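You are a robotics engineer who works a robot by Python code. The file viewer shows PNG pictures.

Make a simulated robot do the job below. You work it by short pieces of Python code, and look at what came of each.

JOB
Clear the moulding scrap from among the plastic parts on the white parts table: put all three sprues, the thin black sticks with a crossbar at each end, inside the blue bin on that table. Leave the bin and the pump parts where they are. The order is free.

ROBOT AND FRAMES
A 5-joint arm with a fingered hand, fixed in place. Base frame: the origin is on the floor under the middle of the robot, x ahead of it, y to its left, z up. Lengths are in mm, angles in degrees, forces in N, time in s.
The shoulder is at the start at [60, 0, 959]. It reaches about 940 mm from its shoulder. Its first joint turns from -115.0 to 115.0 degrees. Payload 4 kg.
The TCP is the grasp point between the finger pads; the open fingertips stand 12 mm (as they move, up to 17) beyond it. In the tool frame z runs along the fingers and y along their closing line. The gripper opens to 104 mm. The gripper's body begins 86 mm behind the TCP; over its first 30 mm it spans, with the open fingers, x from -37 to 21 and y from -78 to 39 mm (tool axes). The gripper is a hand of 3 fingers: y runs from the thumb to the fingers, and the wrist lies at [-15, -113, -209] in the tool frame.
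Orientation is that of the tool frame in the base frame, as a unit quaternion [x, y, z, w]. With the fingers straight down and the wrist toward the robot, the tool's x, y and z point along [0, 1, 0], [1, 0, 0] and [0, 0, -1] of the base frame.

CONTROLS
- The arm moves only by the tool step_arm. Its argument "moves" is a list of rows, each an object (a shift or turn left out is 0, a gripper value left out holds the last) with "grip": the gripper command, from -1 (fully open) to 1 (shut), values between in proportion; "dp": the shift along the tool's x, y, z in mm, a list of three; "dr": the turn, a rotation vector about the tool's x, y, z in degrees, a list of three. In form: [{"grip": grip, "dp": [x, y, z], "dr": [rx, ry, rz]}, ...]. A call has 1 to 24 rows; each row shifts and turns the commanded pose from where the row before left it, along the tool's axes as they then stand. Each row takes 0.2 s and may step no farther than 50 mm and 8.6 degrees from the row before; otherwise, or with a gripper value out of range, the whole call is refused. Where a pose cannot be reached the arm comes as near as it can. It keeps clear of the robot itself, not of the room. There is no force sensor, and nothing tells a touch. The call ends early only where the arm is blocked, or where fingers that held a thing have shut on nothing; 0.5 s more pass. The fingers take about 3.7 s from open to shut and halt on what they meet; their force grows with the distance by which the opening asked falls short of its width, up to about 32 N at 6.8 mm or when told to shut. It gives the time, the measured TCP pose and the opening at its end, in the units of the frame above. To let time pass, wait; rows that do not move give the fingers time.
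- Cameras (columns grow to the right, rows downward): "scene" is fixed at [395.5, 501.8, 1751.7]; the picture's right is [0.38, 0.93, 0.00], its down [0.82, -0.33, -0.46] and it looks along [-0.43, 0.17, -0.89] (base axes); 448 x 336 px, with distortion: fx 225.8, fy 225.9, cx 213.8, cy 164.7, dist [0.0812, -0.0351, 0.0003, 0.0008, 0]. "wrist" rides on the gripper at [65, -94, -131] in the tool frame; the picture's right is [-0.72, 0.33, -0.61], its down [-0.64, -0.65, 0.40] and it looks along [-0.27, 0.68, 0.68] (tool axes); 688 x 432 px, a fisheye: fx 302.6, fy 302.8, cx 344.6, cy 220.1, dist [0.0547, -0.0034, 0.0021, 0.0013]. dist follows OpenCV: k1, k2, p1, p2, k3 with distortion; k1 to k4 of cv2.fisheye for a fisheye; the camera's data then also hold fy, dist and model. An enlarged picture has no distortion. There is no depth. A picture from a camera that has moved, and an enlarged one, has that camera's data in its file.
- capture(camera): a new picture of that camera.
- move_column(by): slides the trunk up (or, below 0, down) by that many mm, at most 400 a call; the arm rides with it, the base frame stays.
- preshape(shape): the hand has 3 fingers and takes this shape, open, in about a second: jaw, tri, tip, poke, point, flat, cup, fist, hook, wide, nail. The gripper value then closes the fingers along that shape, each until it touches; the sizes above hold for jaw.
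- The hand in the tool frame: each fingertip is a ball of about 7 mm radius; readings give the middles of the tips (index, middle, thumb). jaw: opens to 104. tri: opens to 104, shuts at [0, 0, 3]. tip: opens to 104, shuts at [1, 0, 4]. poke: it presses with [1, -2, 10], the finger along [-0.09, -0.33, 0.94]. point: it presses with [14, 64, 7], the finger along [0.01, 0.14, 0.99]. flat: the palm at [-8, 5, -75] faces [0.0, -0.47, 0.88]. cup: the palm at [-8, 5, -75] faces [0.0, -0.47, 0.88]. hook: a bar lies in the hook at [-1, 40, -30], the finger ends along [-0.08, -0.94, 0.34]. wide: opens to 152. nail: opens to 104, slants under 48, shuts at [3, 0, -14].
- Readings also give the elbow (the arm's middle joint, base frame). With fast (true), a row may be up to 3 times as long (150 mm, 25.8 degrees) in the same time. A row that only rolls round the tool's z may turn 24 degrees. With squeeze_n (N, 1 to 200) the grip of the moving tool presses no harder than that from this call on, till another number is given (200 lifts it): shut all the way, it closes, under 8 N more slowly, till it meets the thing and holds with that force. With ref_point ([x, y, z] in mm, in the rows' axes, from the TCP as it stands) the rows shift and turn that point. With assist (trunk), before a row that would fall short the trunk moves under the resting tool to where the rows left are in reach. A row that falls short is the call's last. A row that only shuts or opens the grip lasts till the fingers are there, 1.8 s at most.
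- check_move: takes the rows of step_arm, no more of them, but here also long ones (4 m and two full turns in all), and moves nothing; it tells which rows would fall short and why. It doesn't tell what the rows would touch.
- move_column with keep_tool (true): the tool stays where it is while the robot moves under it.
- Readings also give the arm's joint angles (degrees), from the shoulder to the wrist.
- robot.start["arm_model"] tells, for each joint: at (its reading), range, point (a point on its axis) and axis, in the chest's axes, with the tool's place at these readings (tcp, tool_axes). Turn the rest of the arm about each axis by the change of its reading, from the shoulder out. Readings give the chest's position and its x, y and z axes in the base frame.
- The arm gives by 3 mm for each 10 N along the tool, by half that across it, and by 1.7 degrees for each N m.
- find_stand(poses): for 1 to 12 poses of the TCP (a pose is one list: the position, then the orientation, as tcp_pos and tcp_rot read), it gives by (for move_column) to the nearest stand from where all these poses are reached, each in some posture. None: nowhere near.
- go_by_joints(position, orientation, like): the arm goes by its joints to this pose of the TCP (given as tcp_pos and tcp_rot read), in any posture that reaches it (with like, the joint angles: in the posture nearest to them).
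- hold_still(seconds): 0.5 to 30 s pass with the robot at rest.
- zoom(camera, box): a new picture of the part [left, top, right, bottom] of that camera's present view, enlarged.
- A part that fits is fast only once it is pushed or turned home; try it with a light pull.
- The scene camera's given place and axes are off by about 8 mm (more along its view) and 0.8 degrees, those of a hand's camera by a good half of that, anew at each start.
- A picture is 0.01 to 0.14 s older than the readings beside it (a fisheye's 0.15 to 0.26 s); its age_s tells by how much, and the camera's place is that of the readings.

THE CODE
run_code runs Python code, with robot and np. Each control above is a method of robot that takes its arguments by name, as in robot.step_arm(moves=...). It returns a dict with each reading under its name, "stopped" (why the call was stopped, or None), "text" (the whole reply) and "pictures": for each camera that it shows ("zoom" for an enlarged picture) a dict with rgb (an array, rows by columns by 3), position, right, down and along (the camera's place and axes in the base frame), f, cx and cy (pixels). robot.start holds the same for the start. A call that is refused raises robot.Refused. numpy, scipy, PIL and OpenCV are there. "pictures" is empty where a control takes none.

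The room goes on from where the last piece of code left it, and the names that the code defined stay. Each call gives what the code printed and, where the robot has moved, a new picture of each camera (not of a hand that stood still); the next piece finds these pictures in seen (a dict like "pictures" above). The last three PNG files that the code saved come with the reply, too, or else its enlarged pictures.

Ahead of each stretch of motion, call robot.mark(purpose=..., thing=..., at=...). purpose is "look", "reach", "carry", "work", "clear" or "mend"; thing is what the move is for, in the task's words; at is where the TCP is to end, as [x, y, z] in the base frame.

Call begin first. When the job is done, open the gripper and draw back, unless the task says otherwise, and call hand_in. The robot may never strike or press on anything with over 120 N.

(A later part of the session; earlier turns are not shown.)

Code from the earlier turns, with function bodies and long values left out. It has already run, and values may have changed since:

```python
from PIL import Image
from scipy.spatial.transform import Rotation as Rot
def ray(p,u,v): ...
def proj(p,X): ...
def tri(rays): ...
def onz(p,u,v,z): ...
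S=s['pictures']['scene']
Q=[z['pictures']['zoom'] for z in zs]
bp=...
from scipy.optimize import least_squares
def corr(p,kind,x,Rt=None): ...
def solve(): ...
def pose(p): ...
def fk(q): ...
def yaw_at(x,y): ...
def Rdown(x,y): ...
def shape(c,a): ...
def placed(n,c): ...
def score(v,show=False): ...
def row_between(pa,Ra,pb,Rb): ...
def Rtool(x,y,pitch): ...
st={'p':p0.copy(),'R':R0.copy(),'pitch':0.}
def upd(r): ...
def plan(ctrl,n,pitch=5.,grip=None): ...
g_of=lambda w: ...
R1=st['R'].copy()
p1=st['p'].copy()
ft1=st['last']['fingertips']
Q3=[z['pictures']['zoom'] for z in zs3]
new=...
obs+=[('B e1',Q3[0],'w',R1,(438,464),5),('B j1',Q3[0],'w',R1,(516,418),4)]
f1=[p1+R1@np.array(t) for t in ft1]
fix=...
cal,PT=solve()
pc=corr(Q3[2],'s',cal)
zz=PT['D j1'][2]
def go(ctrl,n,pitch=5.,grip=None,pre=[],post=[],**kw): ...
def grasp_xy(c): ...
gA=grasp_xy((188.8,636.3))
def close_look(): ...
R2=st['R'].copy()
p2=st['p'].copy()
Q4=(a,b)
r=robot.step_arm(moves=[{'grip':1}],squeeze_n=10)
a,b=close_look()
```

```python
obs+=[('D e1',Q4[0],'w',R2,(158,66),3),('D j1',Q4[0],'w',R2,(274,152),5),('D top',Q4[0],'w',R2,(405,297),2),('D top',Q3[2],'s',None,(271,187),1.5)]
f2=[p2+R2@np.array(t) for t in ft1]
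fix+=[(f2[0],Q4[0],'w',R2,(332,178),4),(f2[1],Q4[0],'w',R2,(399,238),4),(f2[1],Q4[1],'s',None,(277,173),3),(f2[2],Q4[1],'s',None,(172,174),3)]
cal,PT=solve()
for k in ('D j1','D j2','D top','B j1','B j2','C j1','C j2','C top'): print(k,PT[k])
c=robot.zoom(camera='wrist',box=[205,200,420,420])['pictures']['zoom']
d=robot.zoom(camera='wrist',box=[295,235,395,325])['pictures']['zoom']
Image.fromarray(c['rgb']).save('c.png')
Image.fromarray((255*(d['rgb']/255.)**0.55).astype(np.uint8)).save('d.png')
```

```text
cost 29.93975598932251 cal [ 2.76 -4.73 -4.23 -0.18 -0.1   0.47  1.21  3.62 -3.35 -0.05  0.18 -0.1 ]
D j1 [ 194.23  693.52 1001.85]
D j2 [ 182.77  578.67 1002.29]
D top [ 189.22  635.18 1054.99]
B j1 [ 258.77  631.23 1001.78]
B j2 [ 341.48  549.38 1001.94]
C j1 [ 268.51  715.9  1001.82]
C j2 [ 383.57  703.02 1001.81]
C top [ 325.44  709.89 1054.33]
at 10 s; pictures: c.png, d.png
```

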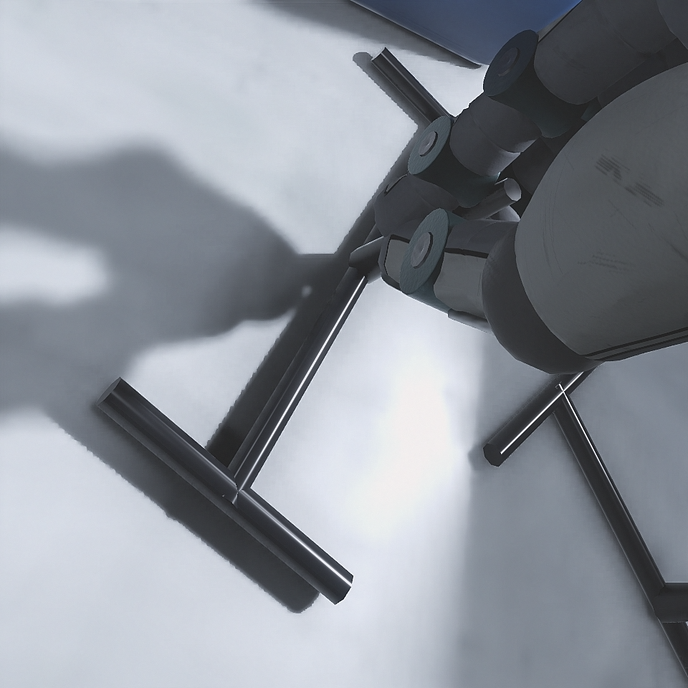

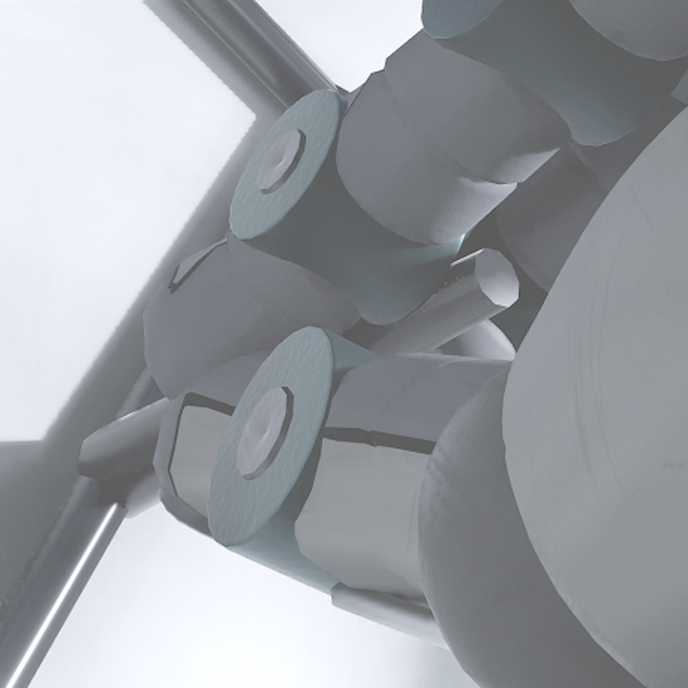

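```python
M={'j1':(57.7,0,0),'j2':(-57.7,0,0),'e1':(57.7,30,0),'e2':(57.7,-30,0),'e3':(-57.7,30,0),'e4':(-57.7,-30,0),'top':(0,0,52.7),'c':(0,0,0)}
def fit(ob,c0,yaw):
    def res(v):
        Rm=Rot.from_euler('ZYX',v[3:],degrees=True).as_matrix()
        return np.concatenate([(proj(p,v[:3]+Rm@np.array(M[k]))-uv)/sg for p,k,uv,sg in ob])
    so=least_squares(res,np.r_[c0,yaw,0,0]);v=so.x;Rm=Rot.from_euler('ZYX',v[3:],degrees=True).as_matrix()
    print('pose',v,'cost',so.cost)
    for h in (0,28,52.7): print('tool',h,st['R'].T@(v[:3]+Rm@[0,0,h]-st['p']))
    return v[:3],Rm
cw=corr(c,'w',cal,st['R']);bs=corr(b,'s',cal)
cA,RA=fit([(cw,'e1',(379,55),2),(cw,'e3',(109,393),2),(cw,'e4',(343,589),2),(cw,'top',(513,190),2),(bs,'e1',(322,128),1.5),(bs,'e2',(333,230),1.5),(bs,'e4',(127,237),1.5)],[189,636,1003],75)
for k in M: print(k,cA+RA@np.array(M[k]))
```

```text
pose [ 190.84  638.76 1005.64   70.72   -0.02   -0.3 ] cost 3.8081919113879215
tool 0 [-3.15 -1.21 29.37]
tool 28 [-3.09  1.17  1.47]
tool 52.7 [ -3.03   3.27 -23.14]
j1 [ 209.89  693.22 1005.66]
j2 [ 171.78  584.29 1005.63]
e1 [ 181.58  703.13 1005.5 ]
e2 [ 238.21  683.31 1005.82]
e3 [ 143.46  594.2  1005.47]
e4 [ 200.1   574.39 1005.78]
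top [ 190.57  638.83 1058.34]
c [ 190.84  638.76 1005.64]
at 10 s; pictures: none, as the robot has not moved
```

```python
robot.mark(purpose='carry',thing='first sprue to the blue bin',at=[40,782,1038])
r=robot.move_column(by=180);upd(r);print(r['text'])
c=robot.zoom(camera='wrist',box=[205,200,420,420])['pictures']['zoom']
e=robot.zoom(camera='scene',box=[210,118,320,206])['pictures']['zoom']
```

```text
clock: 12.6
tcp_pos: [188.0, 637.5, 1215.8]
tcp_rot: [0.108, 0.993, 0.042, 0.007]
grip_width: 0.0
shape: jaw
fingertips: [[7.4, 2.3, 4.0], [-11.3, 1.5, 4.1], [-1.8, -5.0, 2.2]]
joint angles: [-77.4, 22.2, 0.0, 77.7, 0.0, 38.2, -0.2]
elbow: [95.9, 161.5, 1438.8]
trunk travel left (down, up): [-652.0, 338.0]
chest position: [0.3, 0.2, 1138.6]
chest axes: [[1.0, 0.0, 0.0], [0.0, 1.0, -0.0004], [0.0, 0.0004, 1.0]]
at 13 s; pictures: scene, wrist, 051_zoom.png, 052_zoom.png
```

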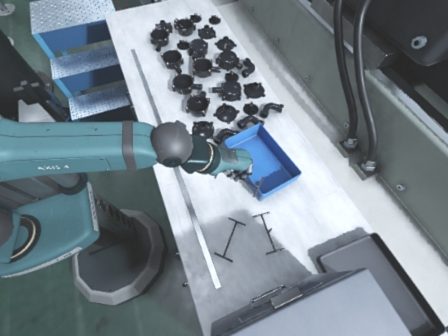

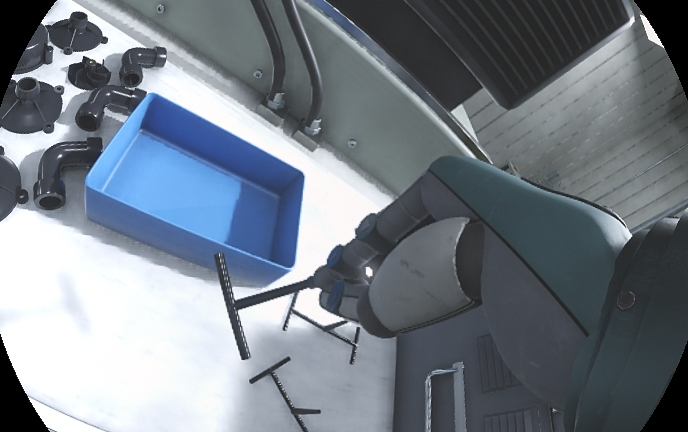

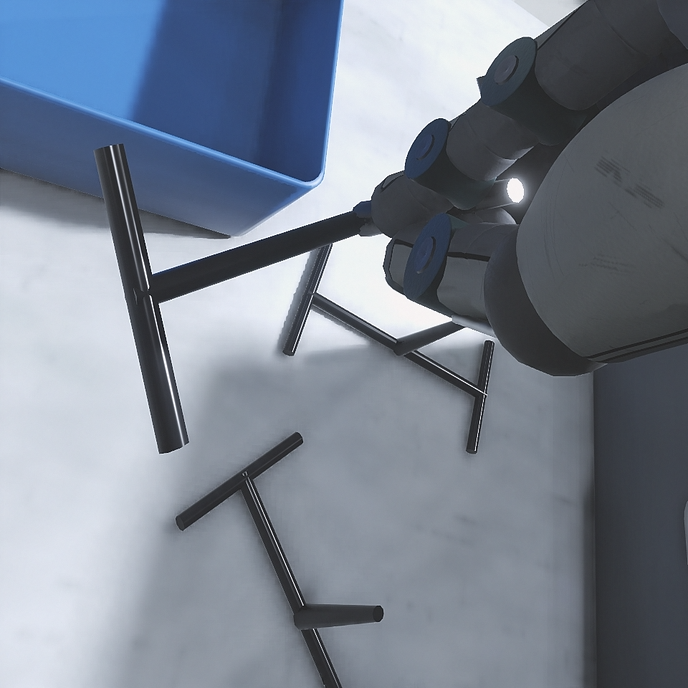

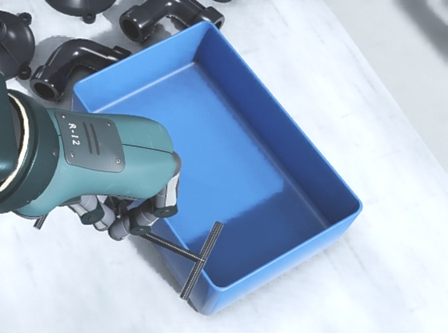

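```python
R3=st['R'].copy()
cw=corr(c,'w',cal,st['R']);bs=corr(e,'s',cal)
cA,RA=fit([(cw,'e3',(108,148),2),(cw,'e4',(174,446),2),(cw,'top',(516,190),2),(bs,'e1',(219,223),1.5),(bs,'e2',(184,298),1.5),(bs,'e4',(37,227),1.5)],[189,636,1185],25)
for k in M: print(k,cA+RA@np.array(M[k]))
for k in ('B e1','B e2','C j1','C j2','NR','NRb'): print(k,proj(cw,PT[k]))
f=robot.zoom(camera='wrist',box=[70,80,320,300])['pictures']['zoom']
fw=corr(f,'w',cal,R3)
for k in bp: print(k,PT[k],proj(fw,PT[k]),proj(bs,PT[k]))
c2=robot.zoom(camera='wrist',box=[205,200,420,420])['pictures']['zoom']
```

```text
pose [ 186.78  651.24 1185.84   39.83   -2.02   12.37] cost 2.2303402914269026
tool 0 [ 4.29 10.56 30.95]
tool 28 [0.01 8.46 3.36]
tool 52.7 [ -3.77   6.62 -20.98]
j1 [ 231.06  688.17 1187.87]
j2 [ 142.5   614.3  1183.81]
e1 [ 212.12  710.53 1194.3 ]
e2 [ 250.    665.82 1181.45]
e3 [ 123.55  636.66 1190.23]
e4 [ 161.44  591.94 1177.39]
top [ 192.62  641.41 1237.29]
c [ 186.78  651.24 1185.84]
B e1 [177.65 516.97]
B e2 [297.73 434.21]
C j1 [308.72 292.58]
C j2 [478.44 391.38]
NR [319.17 183.41]
NRb [238.99 231.03]
NL [  -7.42  693.63 1072.78] [106.55 340.72] [69.79 84.17]
FL [ -31.18  852.37 1067.95] [297.98 139.85] [208.27  18.47]
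FR [ 204.54  884.43 1071.17] [660.09 339.48] [365.03 206.06]
NR [ 226.82  730.44 1070.29] [638.22 523.47] [219.32 290.67]
NRb [225.26 732.34 998.06] [580.1  557.98] [205.26 315.74]
at 13 s; pictures: 054_zoom.png, 055_zoom.png
```

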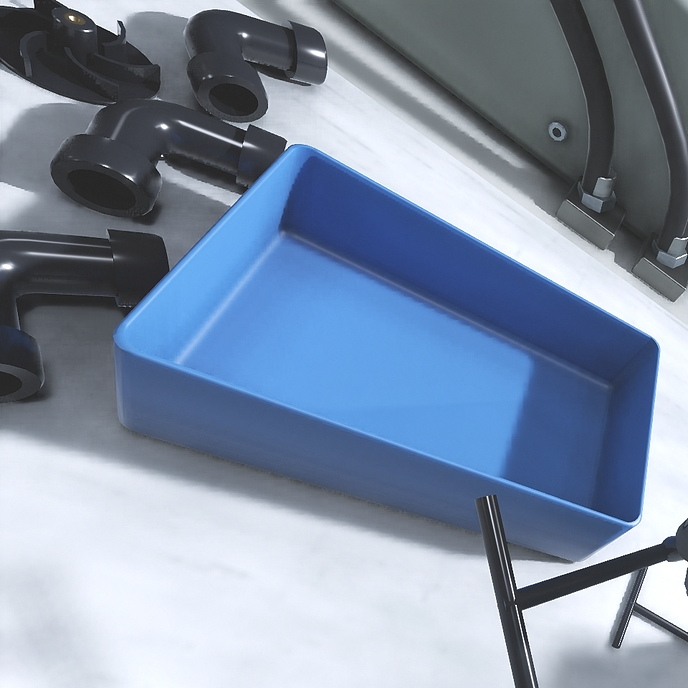

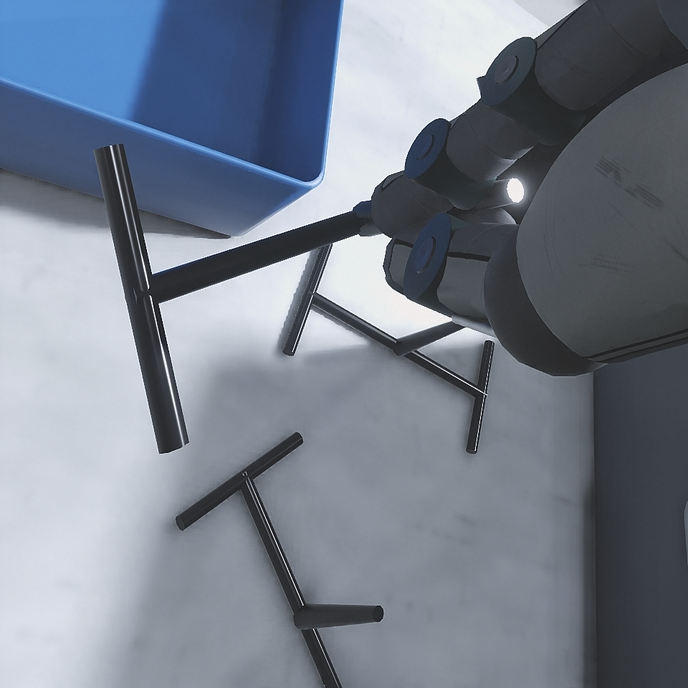

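```python
BC=np.mean([onz(fw,*uv,1070)[:2] for uv in [(114,338),(298,143),(659,342),(637,525)]]+[onz(bs,*uv,1070)[:2] for uv in [(73,85),(210,19),(362,207),(220,291)]],0)
cs=[onz(bs,*uv,1070)[:2] for uv in [(73,85),(210,19),(362,207),(220,291)]];cf=[onz(fw,*uv,1070)[:2] for uv in [(114,338),(298,143),(659,342),(637,525)]]
bu=cs[3]-cs[0]+cs[2]-cs[1]+cf[3]-cf[0]+cf[2]-cf[1];bu/=np.linalg.norm(bu);bv=np.array([-bu[1],bu[0]])
uvb=lambda X:np.array([(np.array(X)[:2]-BC)@bu,(np.array(X)[:2]-BC)@bv])
print(BC,bu,[uvb(x) for x in cs+cf])
off=st['R'].T@(cA-st['p'])
def tcp_for(u,v,off):
    c=BC+u*bu+v*bv;t=c.copy()
    for _ in range(3): t=c-(Rtool(t[0],t[1],5)@off)[:2]
    return t
tA=tcp_for(-42,-2,off);print(tA)
robot.mark(purpose='carry',thing='first sprue to the blue bin',at=[float(tA[0]),float(tA[1]),1044])
r=go([(tA[0]+25,tA[1]-25,1165),(*tA,1122)],12)
c=robot.zoom(camera='wrist',box=[205,200,420,420])['pictures']['zoom']
e=robot.zoom(camera='scene',box=[210,118,320,206])['pictures']['zoom']
```

```text
[ 98.73 789.97] [0.99 0.14] [array([-117.66,  -77.61]), array([-117.58,   79.58]), array([116.96,  76.8 ]), array([119.11, -76.19]), array([-118.27,  -77.02]), array([-118.49,   75.05]), array([117.8 ,  77.12]), array([118.14, -77.73])]
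[ 61.42 768.9 ]
aim [  61.42  768.9  1122.  ]
None clock: 15.5
tcp_pos: [60.4, 769.5, 1123.6]
tcp_rot: [0.011, 0.999, 0.042, -0.002]
grip_width: 0.0
shape: jaw
fingertips: [[7.4, 2.3, 4.0], [-11.3, 1.5, 4.1], [-1.8, -5.0, 2.2]]
joint angles: [-88.8, 49.1, 0.0, 48.7, 0.0, 40.4, 0.3]
elbow: [67.6, 280.0, 1334.2]
joints allow a turn about the tool's z of: [0.0, 0.0]
trunk travel left (down, up): [-652.0, 338.0]
chest position: [0.3, -0.1, 1138.6]
chest axes: [[1.0, 0.0, 0.0], [0.0, 1.0, -0.0002], [0.0, 0.0002, 1.0]]
at 16 s; pictures: scene, wrist, 058_zoom.png, 059_zoom.png
```

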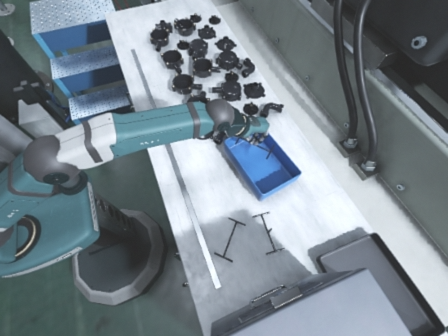

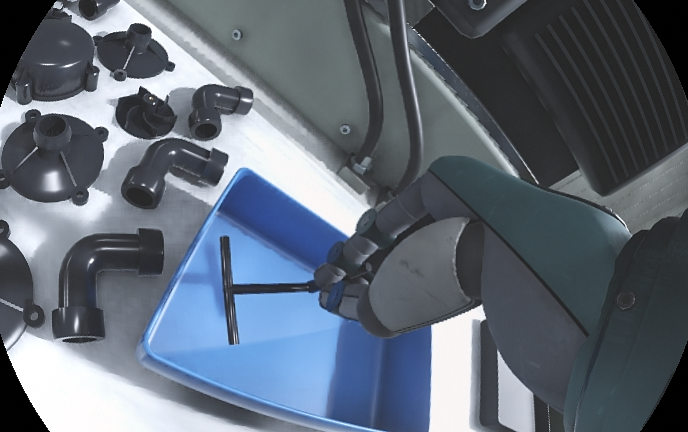

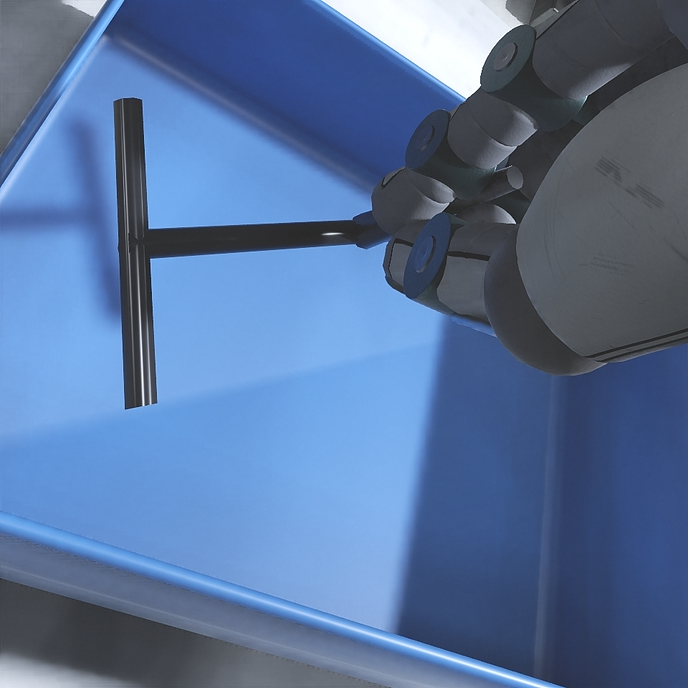

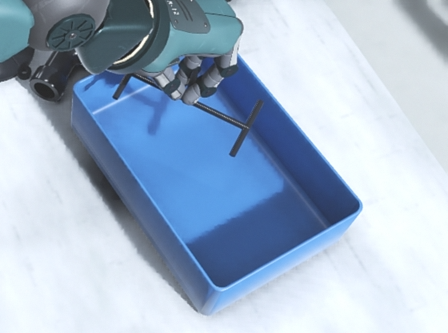

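```python
cw=corr(c,'w',cal,st['R']);bs=corr(e,'s',cal)
cA,RA=fit([(cw,'e3',(128,101),2),(cw,'e4',(141,406),2),(cw,'top',(515,178),2),(bs,'e1',(261,102),1.5),(bs,'e2',(232,155),1.5),(bs,'e4',(115,98),1.5)],[58,780,1092],35)
for k in M: X=cA+RA@np.array(M[k]);print(k,X,uvb(X))
print('rim',[uvb(onz(cw,*uv,1070)) for uv in [(10,516),(300,614),(520,684),(60,100),(400,55)]])
```

```text
pose [  58.89  779.56 1092.23   38.55    1.14    6.98] cost 1.9073182417032797
tool 0 [ 1.58  7.36 32.11]
tool 28 [-0.89  7.44  4.22]
tool 52.7 [ -3.07   7.51 -20.38]
j1 [ 104.    815.51 1091.08] [ 8.74 24.57]
j2 [  13.77  743.61 1093.38] [-90.54 -34.2 ]
e1 [  85.51  838.85 1094.72] [-6.37 50.23]
e2 [ 122.5   792.18 1087.43] [23.85 -1.09]
e3 [  -4.73  766.95 1097.03] [-105.65   -8.54]
e4 [  32.27  720.28 1089.73] [-75.44 -59.87]
top [  63.69  775.2  1144.53] [-36.74  -9.8 ]
c [  58.89  779.56 1092.23] [-40.9   -4.82]
rim [array([-84.28, -79.48]), array([-20.09, -80.61]), array([ 44.73, -80.94]), array([-116.39,    0.13]), array([-32.94,  77.35])]
at 16 s; pictures: none, as the robot has not moved
```

```python
r=go([(62,770,1041.5)],6)
robot.mark(purpose='clear',thing='first sprue',at=[62,760,1100])
r=go([(62,760,1041.5)],6,grip=g_of(32))
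c=robot.zoom(camera='wrist',box=[205,200,420,420])['pictures']['zoom']
e=robot.zoom(camera='scene',box=[210,118,320,206])['pictures']['zoom']
```

```text
aim [  62.   770.  1041.5]
None clock: 17.3
tcp_pos: [61.9, 770.7, 1038.3]
tcp_rot: [0.012, 0.999, 0.046, 0.0]
grip_width: 0.0
shape: jaw
fingertips: [[7.4, 2.3, 4.0], [-11.3, 1.5, 4.1], [-1.3, -5.0, 1.0]]
joint angles: [-88.7, 51.9, 0.0, 57.3, 0.0, 28.4, 0.1]
elbow: [68.2, 290.3, 1315.8]
joints allow a turn about the tool's z of: [0.0, 0.0]
trunk travel left (down, up): [-652.0, 338.0]
chest position: [0.3, 0.0, 1138.6]
chest axes: [[1.0, 0.0, 0.0], [0.0, 1.0, -0.0003], [0.0, 0.0003, 1.0]]
aim [  62.   760.  1041.5]
None clock: 18.9
tcp_pos: [62.8, 757.7, 1044.2]
tcp_rot: [0.012, 0.999, 0.047, -0.001]
grip_width: 35.1
shape: jaw
fingertips: [[5.2, 22.3, 3.5], [-12.7, 22.6, 3.4], [-0.1, -23.4, 2.8]]
joint angles: [-88.7, 49.1, 0.0, 61.8, 0.0, 26.7, 0.1]
elbow: [68.7, 281.4, 1333.8]
joints allow a turn about the tool's z of: [0.0, 0.0]
trunk travel left (down, up): [-652.0, 338.0]
chest position: [0.3, 0.0, 1138.6]
chest axes: [[1.0, 0.0, 0.0], [0.0, 1.0, -0.0003], [0.0, 0.0003, 1.0]]
at 19 s; pictures: scene, wrist, 065_zoom.png, 066_zoom.png
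```

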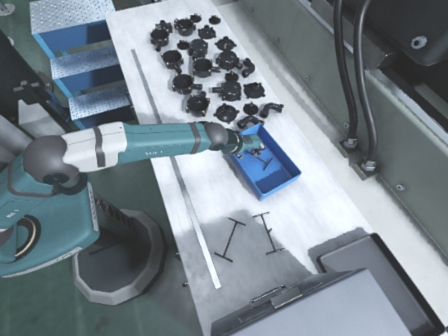

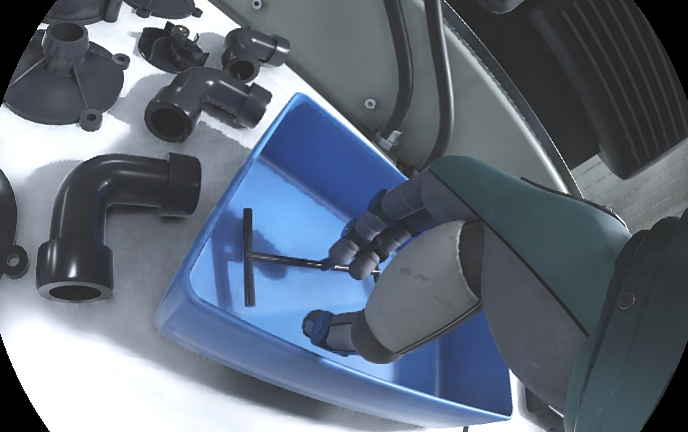

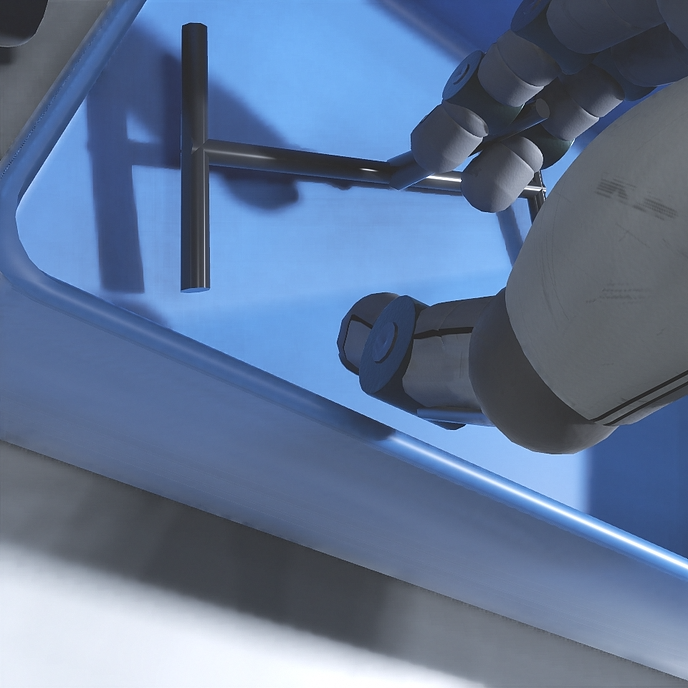

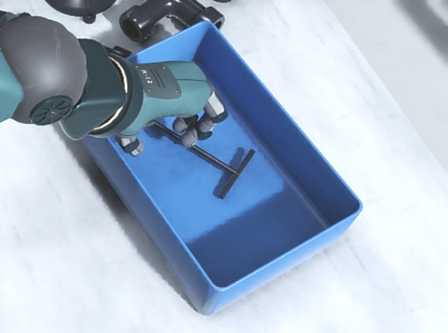

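```python
cw=corr(c,'w',cal,st['R']);bs=corr(e,'s',cal)
cA,RA=fit([(cw,'e3',(195,26),2),(cw,'e4',(196,289),2),(cw,'top',(542,108),2),(bs,'e1',(253,151),1.5),(bs,'e2',(222,197),1.5)],[58,790,1012],35)
print(uvb(cA),uvb(st['p']))
if abs(uvb(cA)[1])<9:
    robot.mark(purpose='mend',thing='first sprue, wedged between two fingers',at=[float(v) for v in st['p']])
    r=robot.preshape(shape='point');upd(r);print(r['text'])
    c=robot.zoom(camera='wrist',box=[205,160,420,380])['pictures']['zoom']
    e=robot.zoom(camera='scene',box=[210,118,320,206])['pictures']['zoom']
```

```text
pose [  62.23  790.31 1014.15   33.88    3.42    5.16] cost 1.9944923524236196
tool 0 [ 1.26 29.62 32.98]
tool 28 [-1.47 31.14  5.16]
tool 52.7 [ -3.87  32.48 -19.39]
[-36.11   5.36] [-40.04 -27.01]
clock: 20.5
tcp_pos: [62.8, 757.7, 1044.1]
tcp_rot: [0.012, 0.999, 0.046, 0.001]
grip_width: 0.0
shape: point
fingertips: [[13.4, 64.7, -1.3], [-10.5, -7.2, -52.0], [18.1, 33.0, -26.9]]
joint angles: [-88.7, 49.1, 0.0, 61.8, 0.0, 26.8, 0.1]
elbow: [68.7, 281.4, 1333.8]
trunk travel left (down, up): [-652.0, 338.0]
chest position: [0.3, 0.0, 1138.6]
chest axes: [[1.0, 0.0, 0.0], [0.0, 1.0, -0.0003], [0.0, 0.0003, 1.0]]
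at 20 s; pictures: scene, wrist, 069_zoom.png, 070_zoom.png
```

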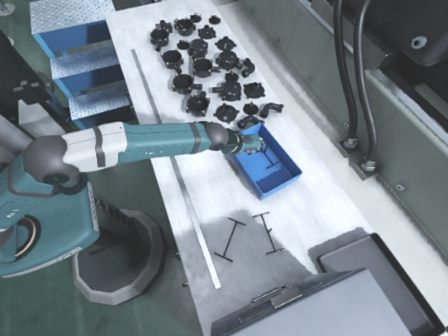

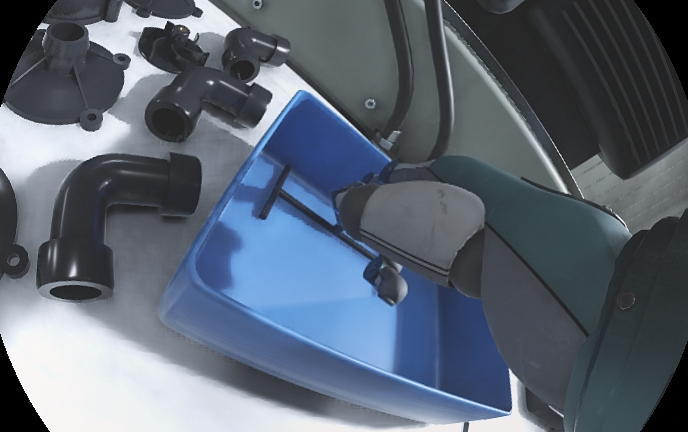

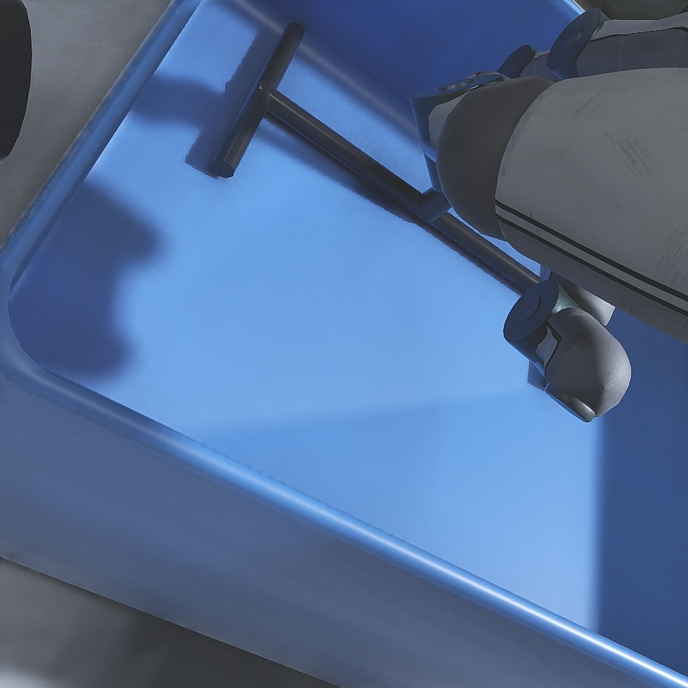

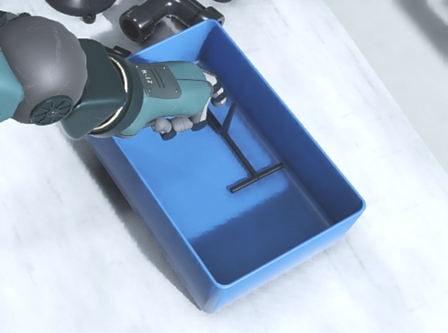

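```python
cw=corr(c,'w',cal,st['R']);bs=corr(e,'s',cal)
cA,RA=fit([(cw,'e3',(298,27),2),(cw,'e4',(222,171),2),(bs,'top',(233,106),1.5),(bs,'e1',(283,165),1.5),(bs,'e2',(230,190),1.5)],[58,820,1005],5)
for k in M: X=cA+RA@np.array(M[k]);print(k,X,uvb(X))
print([uvb(onz(bs,*uv,1070)) for uv in [(216,20),(366,205),(220,287)]])
g=robot.zoom(camera='scene',box=[212,208,287,264])['pictures']['zoom']
print(np.abs(g['rgb'].astype(int)-Q[1]['rgb']).mean())
cB=(PT['B j1']+PT['B j2'])/2;cC=(PT['C j1']+PT['C j2'])/2;print(cB,cC)
```

```text
pose [  63.29  833.02 1007.51    6.74    0.92    2.28] cost 0.9931233758481732
tool 0 [ 1.35 71.63 43.36]
tool 28 [ 0.72 73.17 15.41]
tool 52.7 [ 0.17 74.53 -9.25]
j1 [ 120.59  839.8  1006.58] [28.51 46.34]
j2 [   6.    826.25 1008.44] [-86.85  48.71]
e1 [ 117.09  869.57 1007.77] [29.15 76.31]
e2 [ 124.09  810.03 1005.39] [27.88 16.37]
e3 [   2.5   856.02 1009.63] [-86.21  78.68]
e4 [   9.5   796.48 1007.25] [-87.48  18.74]
top [  64.38  831.05 1060.16] [-28.36  45.42]
c [  63.29  833.02 1007.51] [-29.17  47.53]
[array([-113.64,   84.  ]), array([117.17,  81.09]), array([116.22, -74.14])]
0.9308907121407122
[ 300.12  590.31 1001.86] [ 326.04  709.46 1001.82]
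at 20 s; pictures: 072_zoom.png
```

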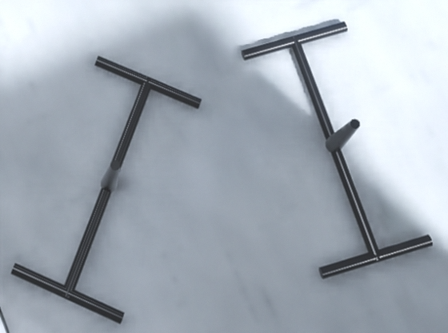

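```python
gC=cC[:2]-1.0*Rtool(cC[0],cC[1],5)[:2,0]
robot.mark(purpose='reach',thing='second sprue',at=[float(gC[0]),float(gC[1]),1030])
ctrl=[(62.8,757.7,1085),(75,757,1135),(gC[0]-25,gC[1]+5,1125),(*gC,1085)]
print(plan(ctrl,12)[1])
r=go(ctrl,12)
r=robot.preshape(shape='tip');upd(r);print(r['text'])
a,b=close_look()
for z in (1002,1026,1054.5): print(proj(corr(a,'w',cal,st['R']),(*cC[:2],z)),proj(corr(b,'s',cal),(*cC[:2],z)))
```

```text
[[  62.93  757.69 1055.76]
 [  63.9   757.64 1075.96]
 [  67.49  757.43 1103.61]
 [  90.33  753.81 1125.03]
 [ 127.89  746.92 1130.19]
 [ 168.08  739.4  1130.68]
 [ 208.22  731.81 1128.81]
 [ 245.87  724.67 1124.33]
 [ 278.56  718.45 1116.66]
 [ 303.81  713.61 1105.96]
 [ 319.76  710.52 1094.03]
 [ 326.97  709.09 1085.  ]]
aim [ 326.97  709.09 1085.  ]
None clock: 23.4
tcp_pos: [325.5, 711.6, 1084.8]
tcp_rot: [0.189, 0.981, 0.042, 0.008]
grip_width: 96.1
shape: point
fingertips: [[13.4, 61.8, 0.0], [-10.3, -7.2, -57.4], [17.9, 29.9, -26.9]]
joint angles: [-68.4, 47.5, 0.0, 57.7, 0.0, 32.9, 0.2]
elbow: [160.0, 255.4, 1339.1]
joints allow a turn about the tool's z of: [0.0, 0.0]
trunk travel left (down, up): [-652.0, 338.0]
chest position: [0.3, 0.0, 1138.6]
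chest axes: [[1.0, 0.0, 0.0], [0.0, 1.0, -0.0002], [0.0, 0.0002, 1.0]]
clock: 24.3
tcp_pos: [325.4, 711.6, 1084.7]
tcp_rot: [0.188, 0.981, 0.043, 0.008]
grip_width: 93.0
shape: tip
fingertips: [[1.4, 58.3, 2.6], [-8.8, -5.7, -48.5], [1.7, -54.8, 2.5]]
joint angles: [-68.4, 47.4, 0.0, 57.7, 0.0, 32.9, 0.1]
elbow: [160.0, 255.4, 1339.1]
trunk travel left (down, up): [-652.0, 338.0]
chest position: [0.3, 0.0, 1138.6]
chest axes: [[1.0, 0.0, 0.0], [0.0, 1.0, -0.0003], [0.0, 0.0003, 1.0]]
tip [ 345.65  766.29 1087.21] [403.7   77.31] [347.06 151.42]
tip [ 329.93  699.12 1132.51] [583.16 304.53] [230.17 151.48]
tip [ 303.72  661.71 1077.42] [127.7  692.46] [109.7  155.28]
[ 51.14 475.35] [186.13 192.66]
[113.79 443.28] [195.7  183.45]
[200.95 398.67] [207.86 171.76]
at 24 s; pictures: scene, wrist, 076_zoom.png, 077_zoom.png
```

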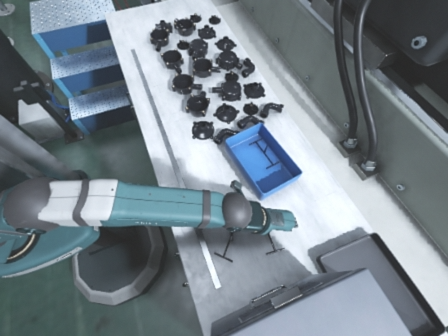

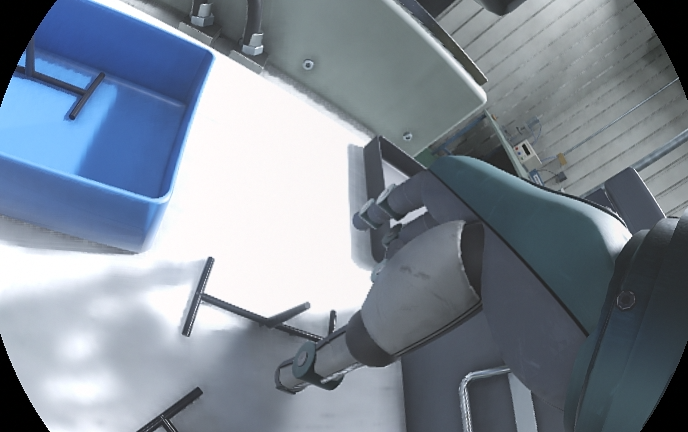

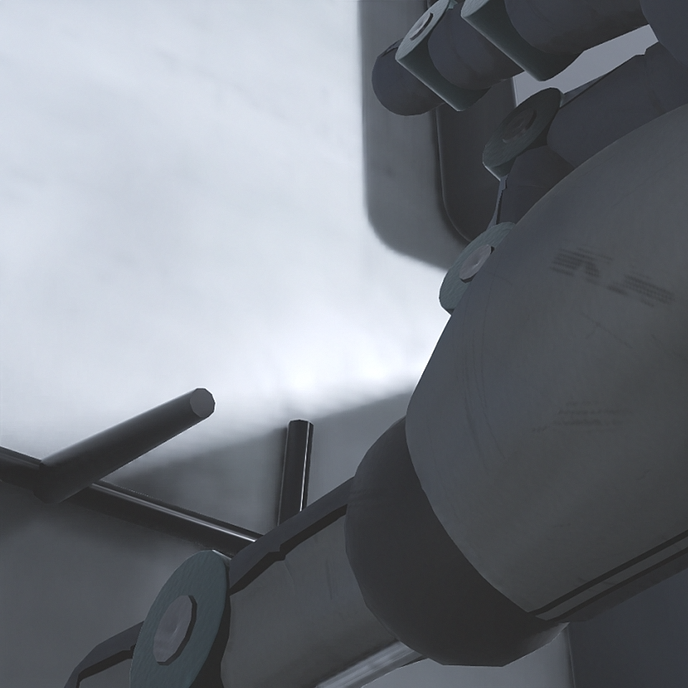

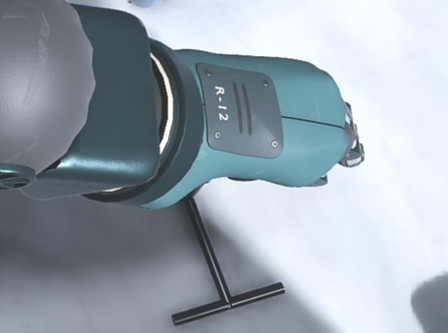

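```python
gC=cC[:2]-1.3*Rtool(cC[0],cC[1],5)[:2,0]
r=go([(*gC,1033)],9,grip=g_of(28))
a,b=close_look()
for z in (1002,1029,1054.5): print(proj(corr(a,'w',cal,st['R']),(*cC[:2],z)),proj(corr(b,'s',cal),(*cC[:2],z)),st['R'].T@(np.array([*cC[:2],z])-st['p']))
```

```text
aim [ 327.24  708.98 1033.  ]
None clock: 26.7
tcp_pos: [327.5, 707.9, 1033.8]
tcp_rot: [0.189, 0.981, 0.042, 0.009]
grip_width: 29.8
shape: tip
fingertips: [[0.0, 21.1, 4.4], [-9.6, -4.0, -46.4], [0.6, -22.5, 2.6]]
joint angles: [-68.1, 49.6, 0.0, 62.4, 0.0, 26.1, -0.1]
elbow: [165.1, 263.1, 1333.5]
joints allow a turn about the tool's z of: [0.0, 0.0]
trunk travel left (down, up): [-652.0, 338.0]
chest position: [0.4, 0.1, 1138.6]
chest axes: [[1.0, 0.0, -0.0001], [0.0, 1.0, -0.0004], [0.0001, 0.0004, 1.0]]
tip [ 335.46  727.77 1031.23] [338.5  225.79] [267.61 161.65]
tip [ 333.38  696.97 1079.7 ] [580.02 294.12] [233.32 161.07]
tip [ 318.7   687.52 1029.28] [239.94 452.59] [182.23 161.04]
[186.08 371.08] [215.68 169.02] [ 2.   -1.83 31.76]
[283.45 318.67] [226.51 158.61] [1.95 0.49 4.86]
[394.3  259.01] [237.44 148.09] [  1.9    2.68 -20.55]
at 27 s; pictures: scene, wrist, 081_zoom.png, 082_zoom.png
```

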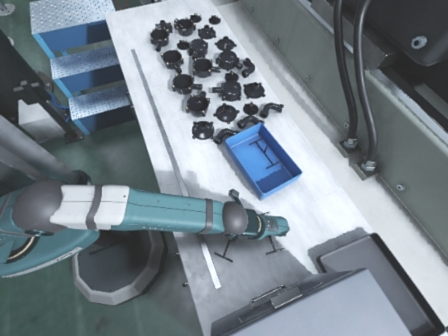

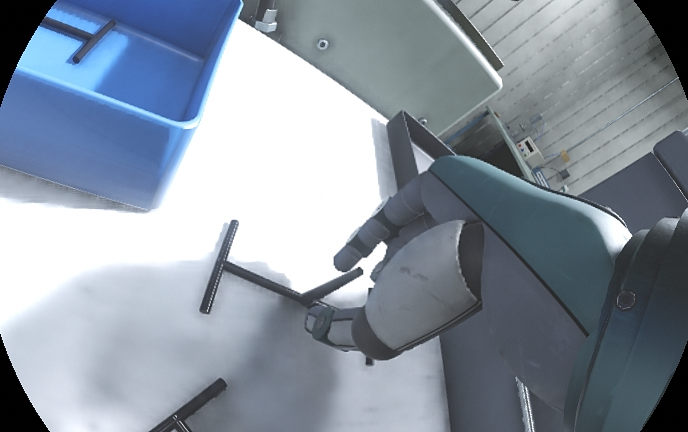

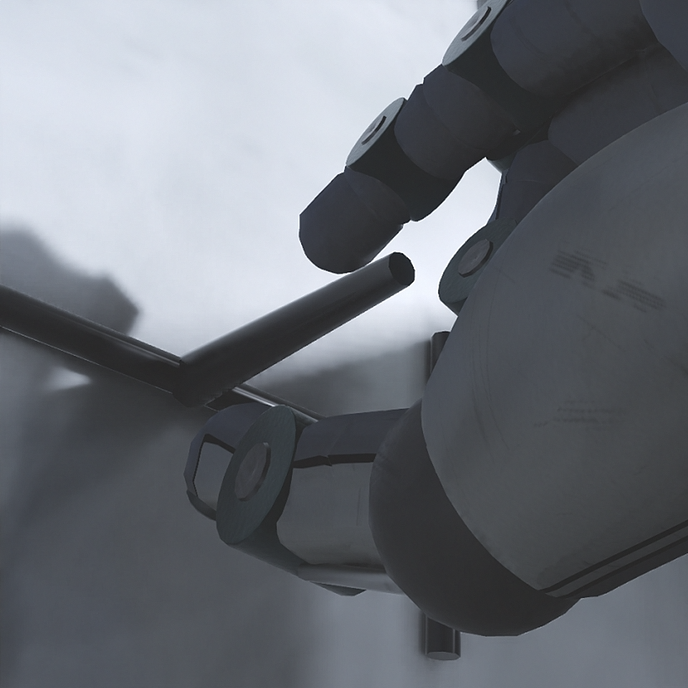

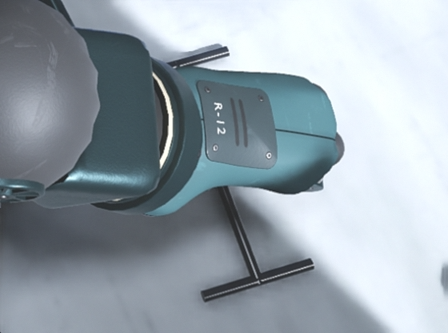

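```python
R5=st['R'].copy();p5=st['p'].copy();Q5=(a,b)
r=robot.step_arm(moves=[{'grip':1}],squeeze_n=5);upd(r);print(r['text'])
c=robot.zoom(camera='wrist',box=[185,190,420,400])['pictures']['zoom']
e=robot.zoom(camera='scene',box=[232,200,307,256])['pictures']['zoom']
```

```text
clock: 28.6
tcp_pos: [327.3, 708.0, 1033.6]
tcp_rot: [0.189, 0.981, 0.043, 0.008]
grip_width: 5.1
shape: tip
fingertips: [[0.8, 8.6, 3.8], [-7.9, -2.6, -50.8], [0.4, -9.1, 2.3]]
joint angles: [-68.1, 49.6, 0.0, 62.4, 0.0, 26.0, -0.1]
elbow: [161.6, 263.1, 1331.0]
joints allow a turn about the tool's z of: [0.0, 0.0]
trunk travel left (down, up): [-652.0, 338.0]
chest position: [0.3, 0.0, 1138.6]
chest axes: [[1.0, 0.0, 0.0], [0.0, 1.0, -0.0003], [0.0, 0.0003, 1.0]]
at 29 s; pictures: scene, wrist, 085_zoom.png, 086_zoom.png
```

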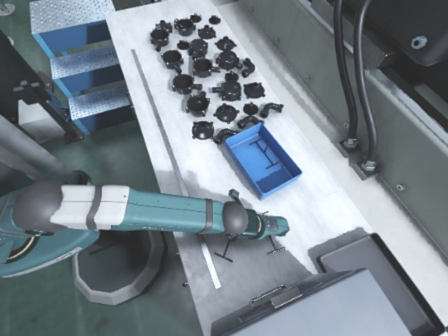

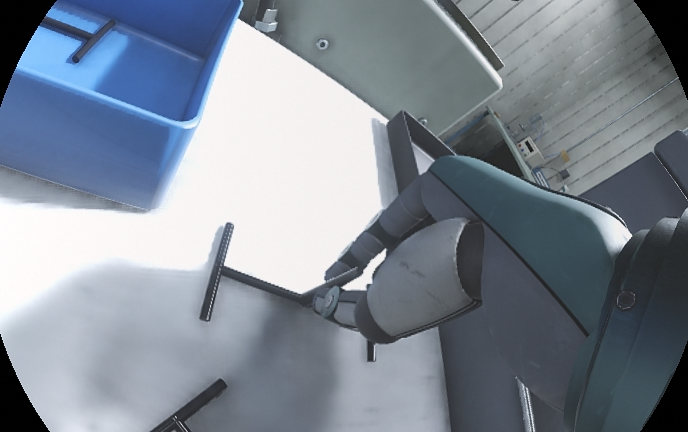

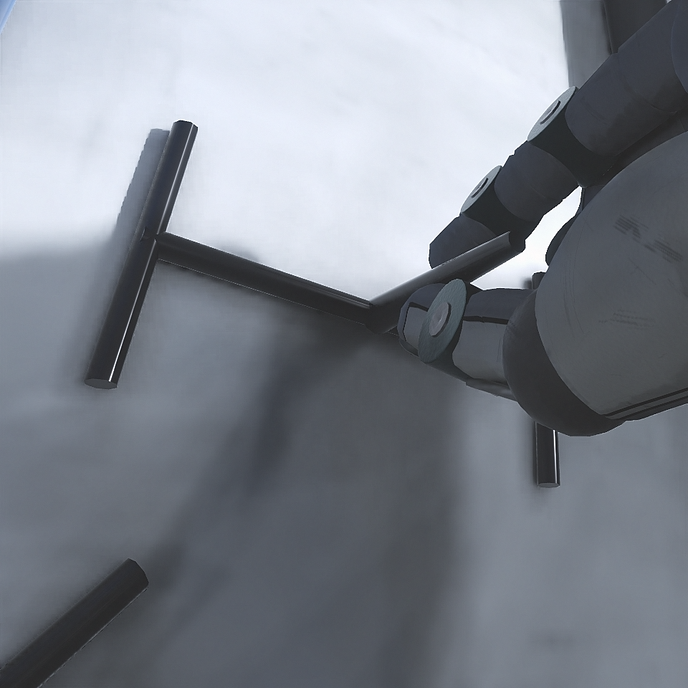

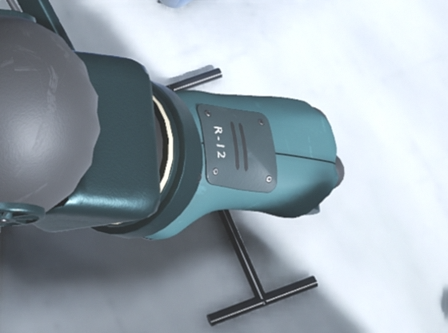

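```python
offC=np.array([0.6,-2,31.5])
tC=tcp_for(-40,-24,offC);print(tC)
robot.mark(purpose='carry',thing='second sprue to the blue bin',at=[float(tC[0]),float(tC[1]),1039])
x,y=st['p'][:2]
ctrl=[(x,y,1075),(x,y,1132),(200,730,1130),(*tC,1122)]
print(plan(ctrl,14)[1])
r=go(ctrl,14)
c=robot.zoom(camera='wrist',box=[185,190,420,400])['pictures']['zoom']
e=robot.zoom(camera='scene',box=[210,118,320,206])['pictures']['zoom']
```

```text
[ 63.   759.92]
[[ 327.3   708.   1043.21]
 [ 327.3   708.   1059.28]
 [ 327.3   708.   1081.32]
 [ 326.76  708.09 1108.5 ]
 [ 303.92  712.04 1127.21]
 [ 270.48  717.82 1131.02]
 [ 235.35  724.14 1130.32]
 [ 200.33  730.96 1129.05]
 [ 166.82  737.78 1127.56]
 [ 136.16  744.19 1126.04]
 [ 109.57  749.84 1124.63]
 [  88.06  754.47 1123.44]
 [  72.38  757.88 1122.54]
 [  63.    759.92 1122.  ]]
aim [  63.    759.92 1122.  ]
None clock: 31.9
tcp_pos: [64.3, 761.6, 1121.0]
tcp_rot: [0.013, 0.999, 0.041, -0.001]
grip_width: 5.0
shape: tip
fingertips: [[0.8, 8.6, 3.8], [-9.5, -3.1, -55.3], [0.4, -9.1, 2.3]]
joint angles: [-88.6, 47.7, 0.0, 51.4, 0.0, 39.4, 0.1]
elbow: [66.4, 275.5, 1341.5]
joints allow a turn about the tool's z of: [0.0, 0.0]
trunk travel left (down, up): [-652.0, 338.0]
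chest position: [0.3, 0.0, 1138.6]
chest axes: [[1.0, 0.0, 0.0], [0.0, 1.0, -0.0003], [0.0, 0.0003, 1.0]]
at 32 s; pictures: scene, wrist, 090_zoom.png, 091_zoom.png
```

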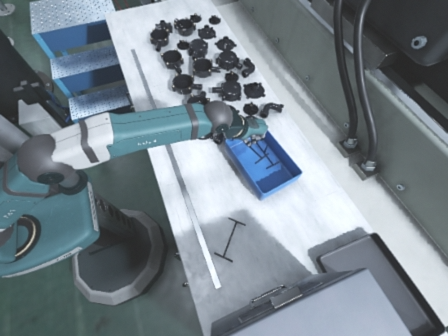

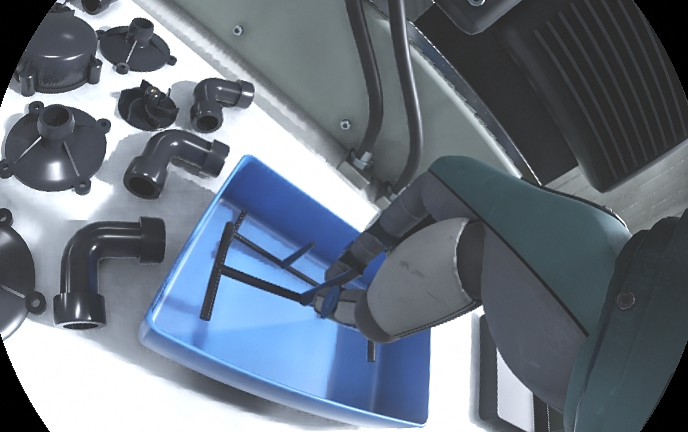

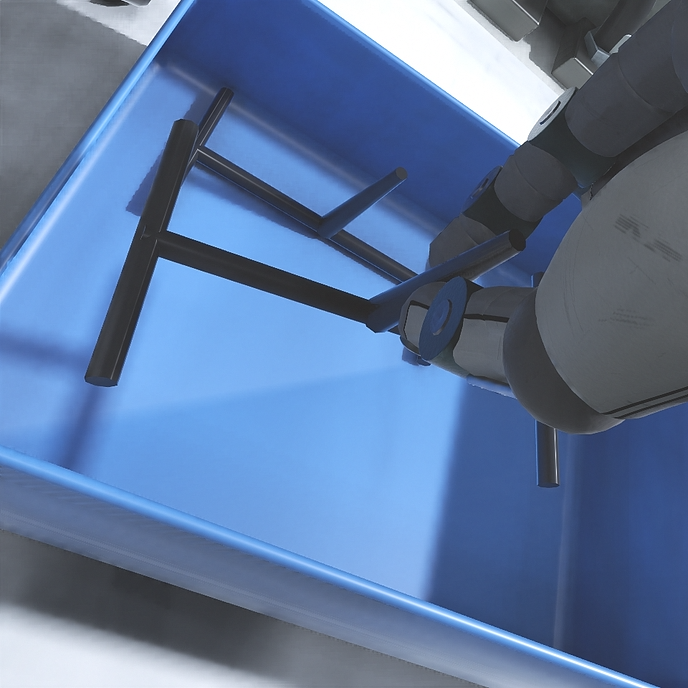

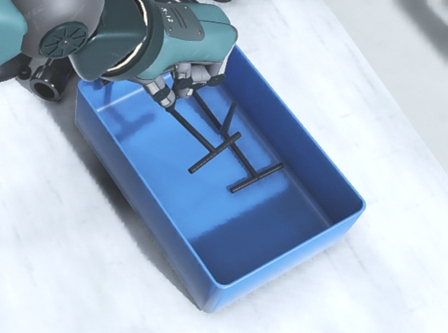

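```python
cw=corr(c,'w',cal,st['R']);bs=corr(e,'s',cal)
c2_,R2_=fit([(cw,'e3',(186,125),2),(cw,'e4',(101,381),2),(cw,'top',(516,241),2),(cw,'e2',(548,485),2),(bs,'e1',(240,134),1.5),(bs,'e2',(190,171),1.5)],[62,760,1090],20)
E=np.array([np.r_[uvb(c2_+R2_@np.array(M[k])),(c2_+R2_@np.array(M[k]))[2]] for k in ('e1','e2','e3','e4')]);print(E)
print('rim',[uvb(onz(cw,*uv,1070)) for uv in [(10,451),(300,558),(600,672),(100,124)]])
if E[:,0].min()>-108 and E[:,1].min()>-67:
    r=go([(st['p'][0]+1,st['p'][1],1039)],6)
    robot.mark(purpose='clear',thing='second sprue',at=[65,761,1100])
    r=robot.step_arm(moves=[{'grip':g_of(24)}]);upd(r);print(r['text'])
    c=robot.zoom(camera='wrist',box=[185,190,420,400])['pictures']['zoom']
    e=robot.zoom(camera='scene',box=[210,118,320,206])['pictures']['zoom']
```

```text
pose [  61.3   760.77 1092.9    17.04   -0.27    0.21] cost 1.8344866836909335
tool 0 [ 2.9  -3.21 27.94]
tool 28 [ 3.07 -1.05  0.03]
tool 52.7 [  3.23   0.85 -24.6 ]
[[  11.11   15.   1093.28]
 [  20.62  -44.24 1093.06]
 [-102.83   -3.29 1092.73]
 [ -93.32  -62.53 1092.51]]
rim [array([-98.62, -73.38]), array([-31.84, -73.98]), array([ 67.05, -75.61]), array([-118.96,   -0.  ])]
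aim [  65.3  761.6 1039. ]
None clock: 33.6
tcp_pos: [65.2, 761.6, 1039.2]
tcp_rot: [0.013, 0.999, 0.044, 0.002]
grip_width: 5.0
shape: tip
fingertips: [[0.8, 8.6, 3.8], [-9.5, -3.1, -55.3], [0.4, -9.1, 2.3]]
joint angles: [-88.4, 50.2, 0.0, 60.3, 0.0, 27.5, -0.1]
elbow: [68.3, 286.5, 1326.2]
joints allow a turn about the tool's z of: [0.0, 0.0]
trunk travel left (down, up): [-652.0, 338.0]
chest position: [0.3, 0.0, 1138.6]
chest axes: [[1.0, 0.0, 0.0], [0.0, 1.0, -0.0003], [0.0, 0.0003, 1.0]]
clock: 35.1
tcp_pos: [65.6, 761.7, 1039.4]
tcp_rot: [0.013, 0.999, 0.044, 0.002]
grip_width: 24.1
shape: tip
fingertips: [[-0.3, 20.1, 3.8], [-9.5, -3.2, -50.6], [0.2, -20.7, 3.5]]
joint angles: [-88.5, 50.1, 0.0, 60.6, 0.0, 27.3, -0.1]
elbow: [67.7, 285.0, 1331.7]
joints allow a turn about the tool's z of: [0.0, 0.0]
trunk travel left (down, up): [-652.0, 338.0]
chest position: [0.3, 0.0, 1138.6]
chest axes: [[1.0, 0.0, 0.0], [0.0, 1.0, -0.0003], [0.0, 0.0003, 1.0]]
at 35 s; pictures: scene, wrist, 096_zoom.png, 097_zoom.png
```

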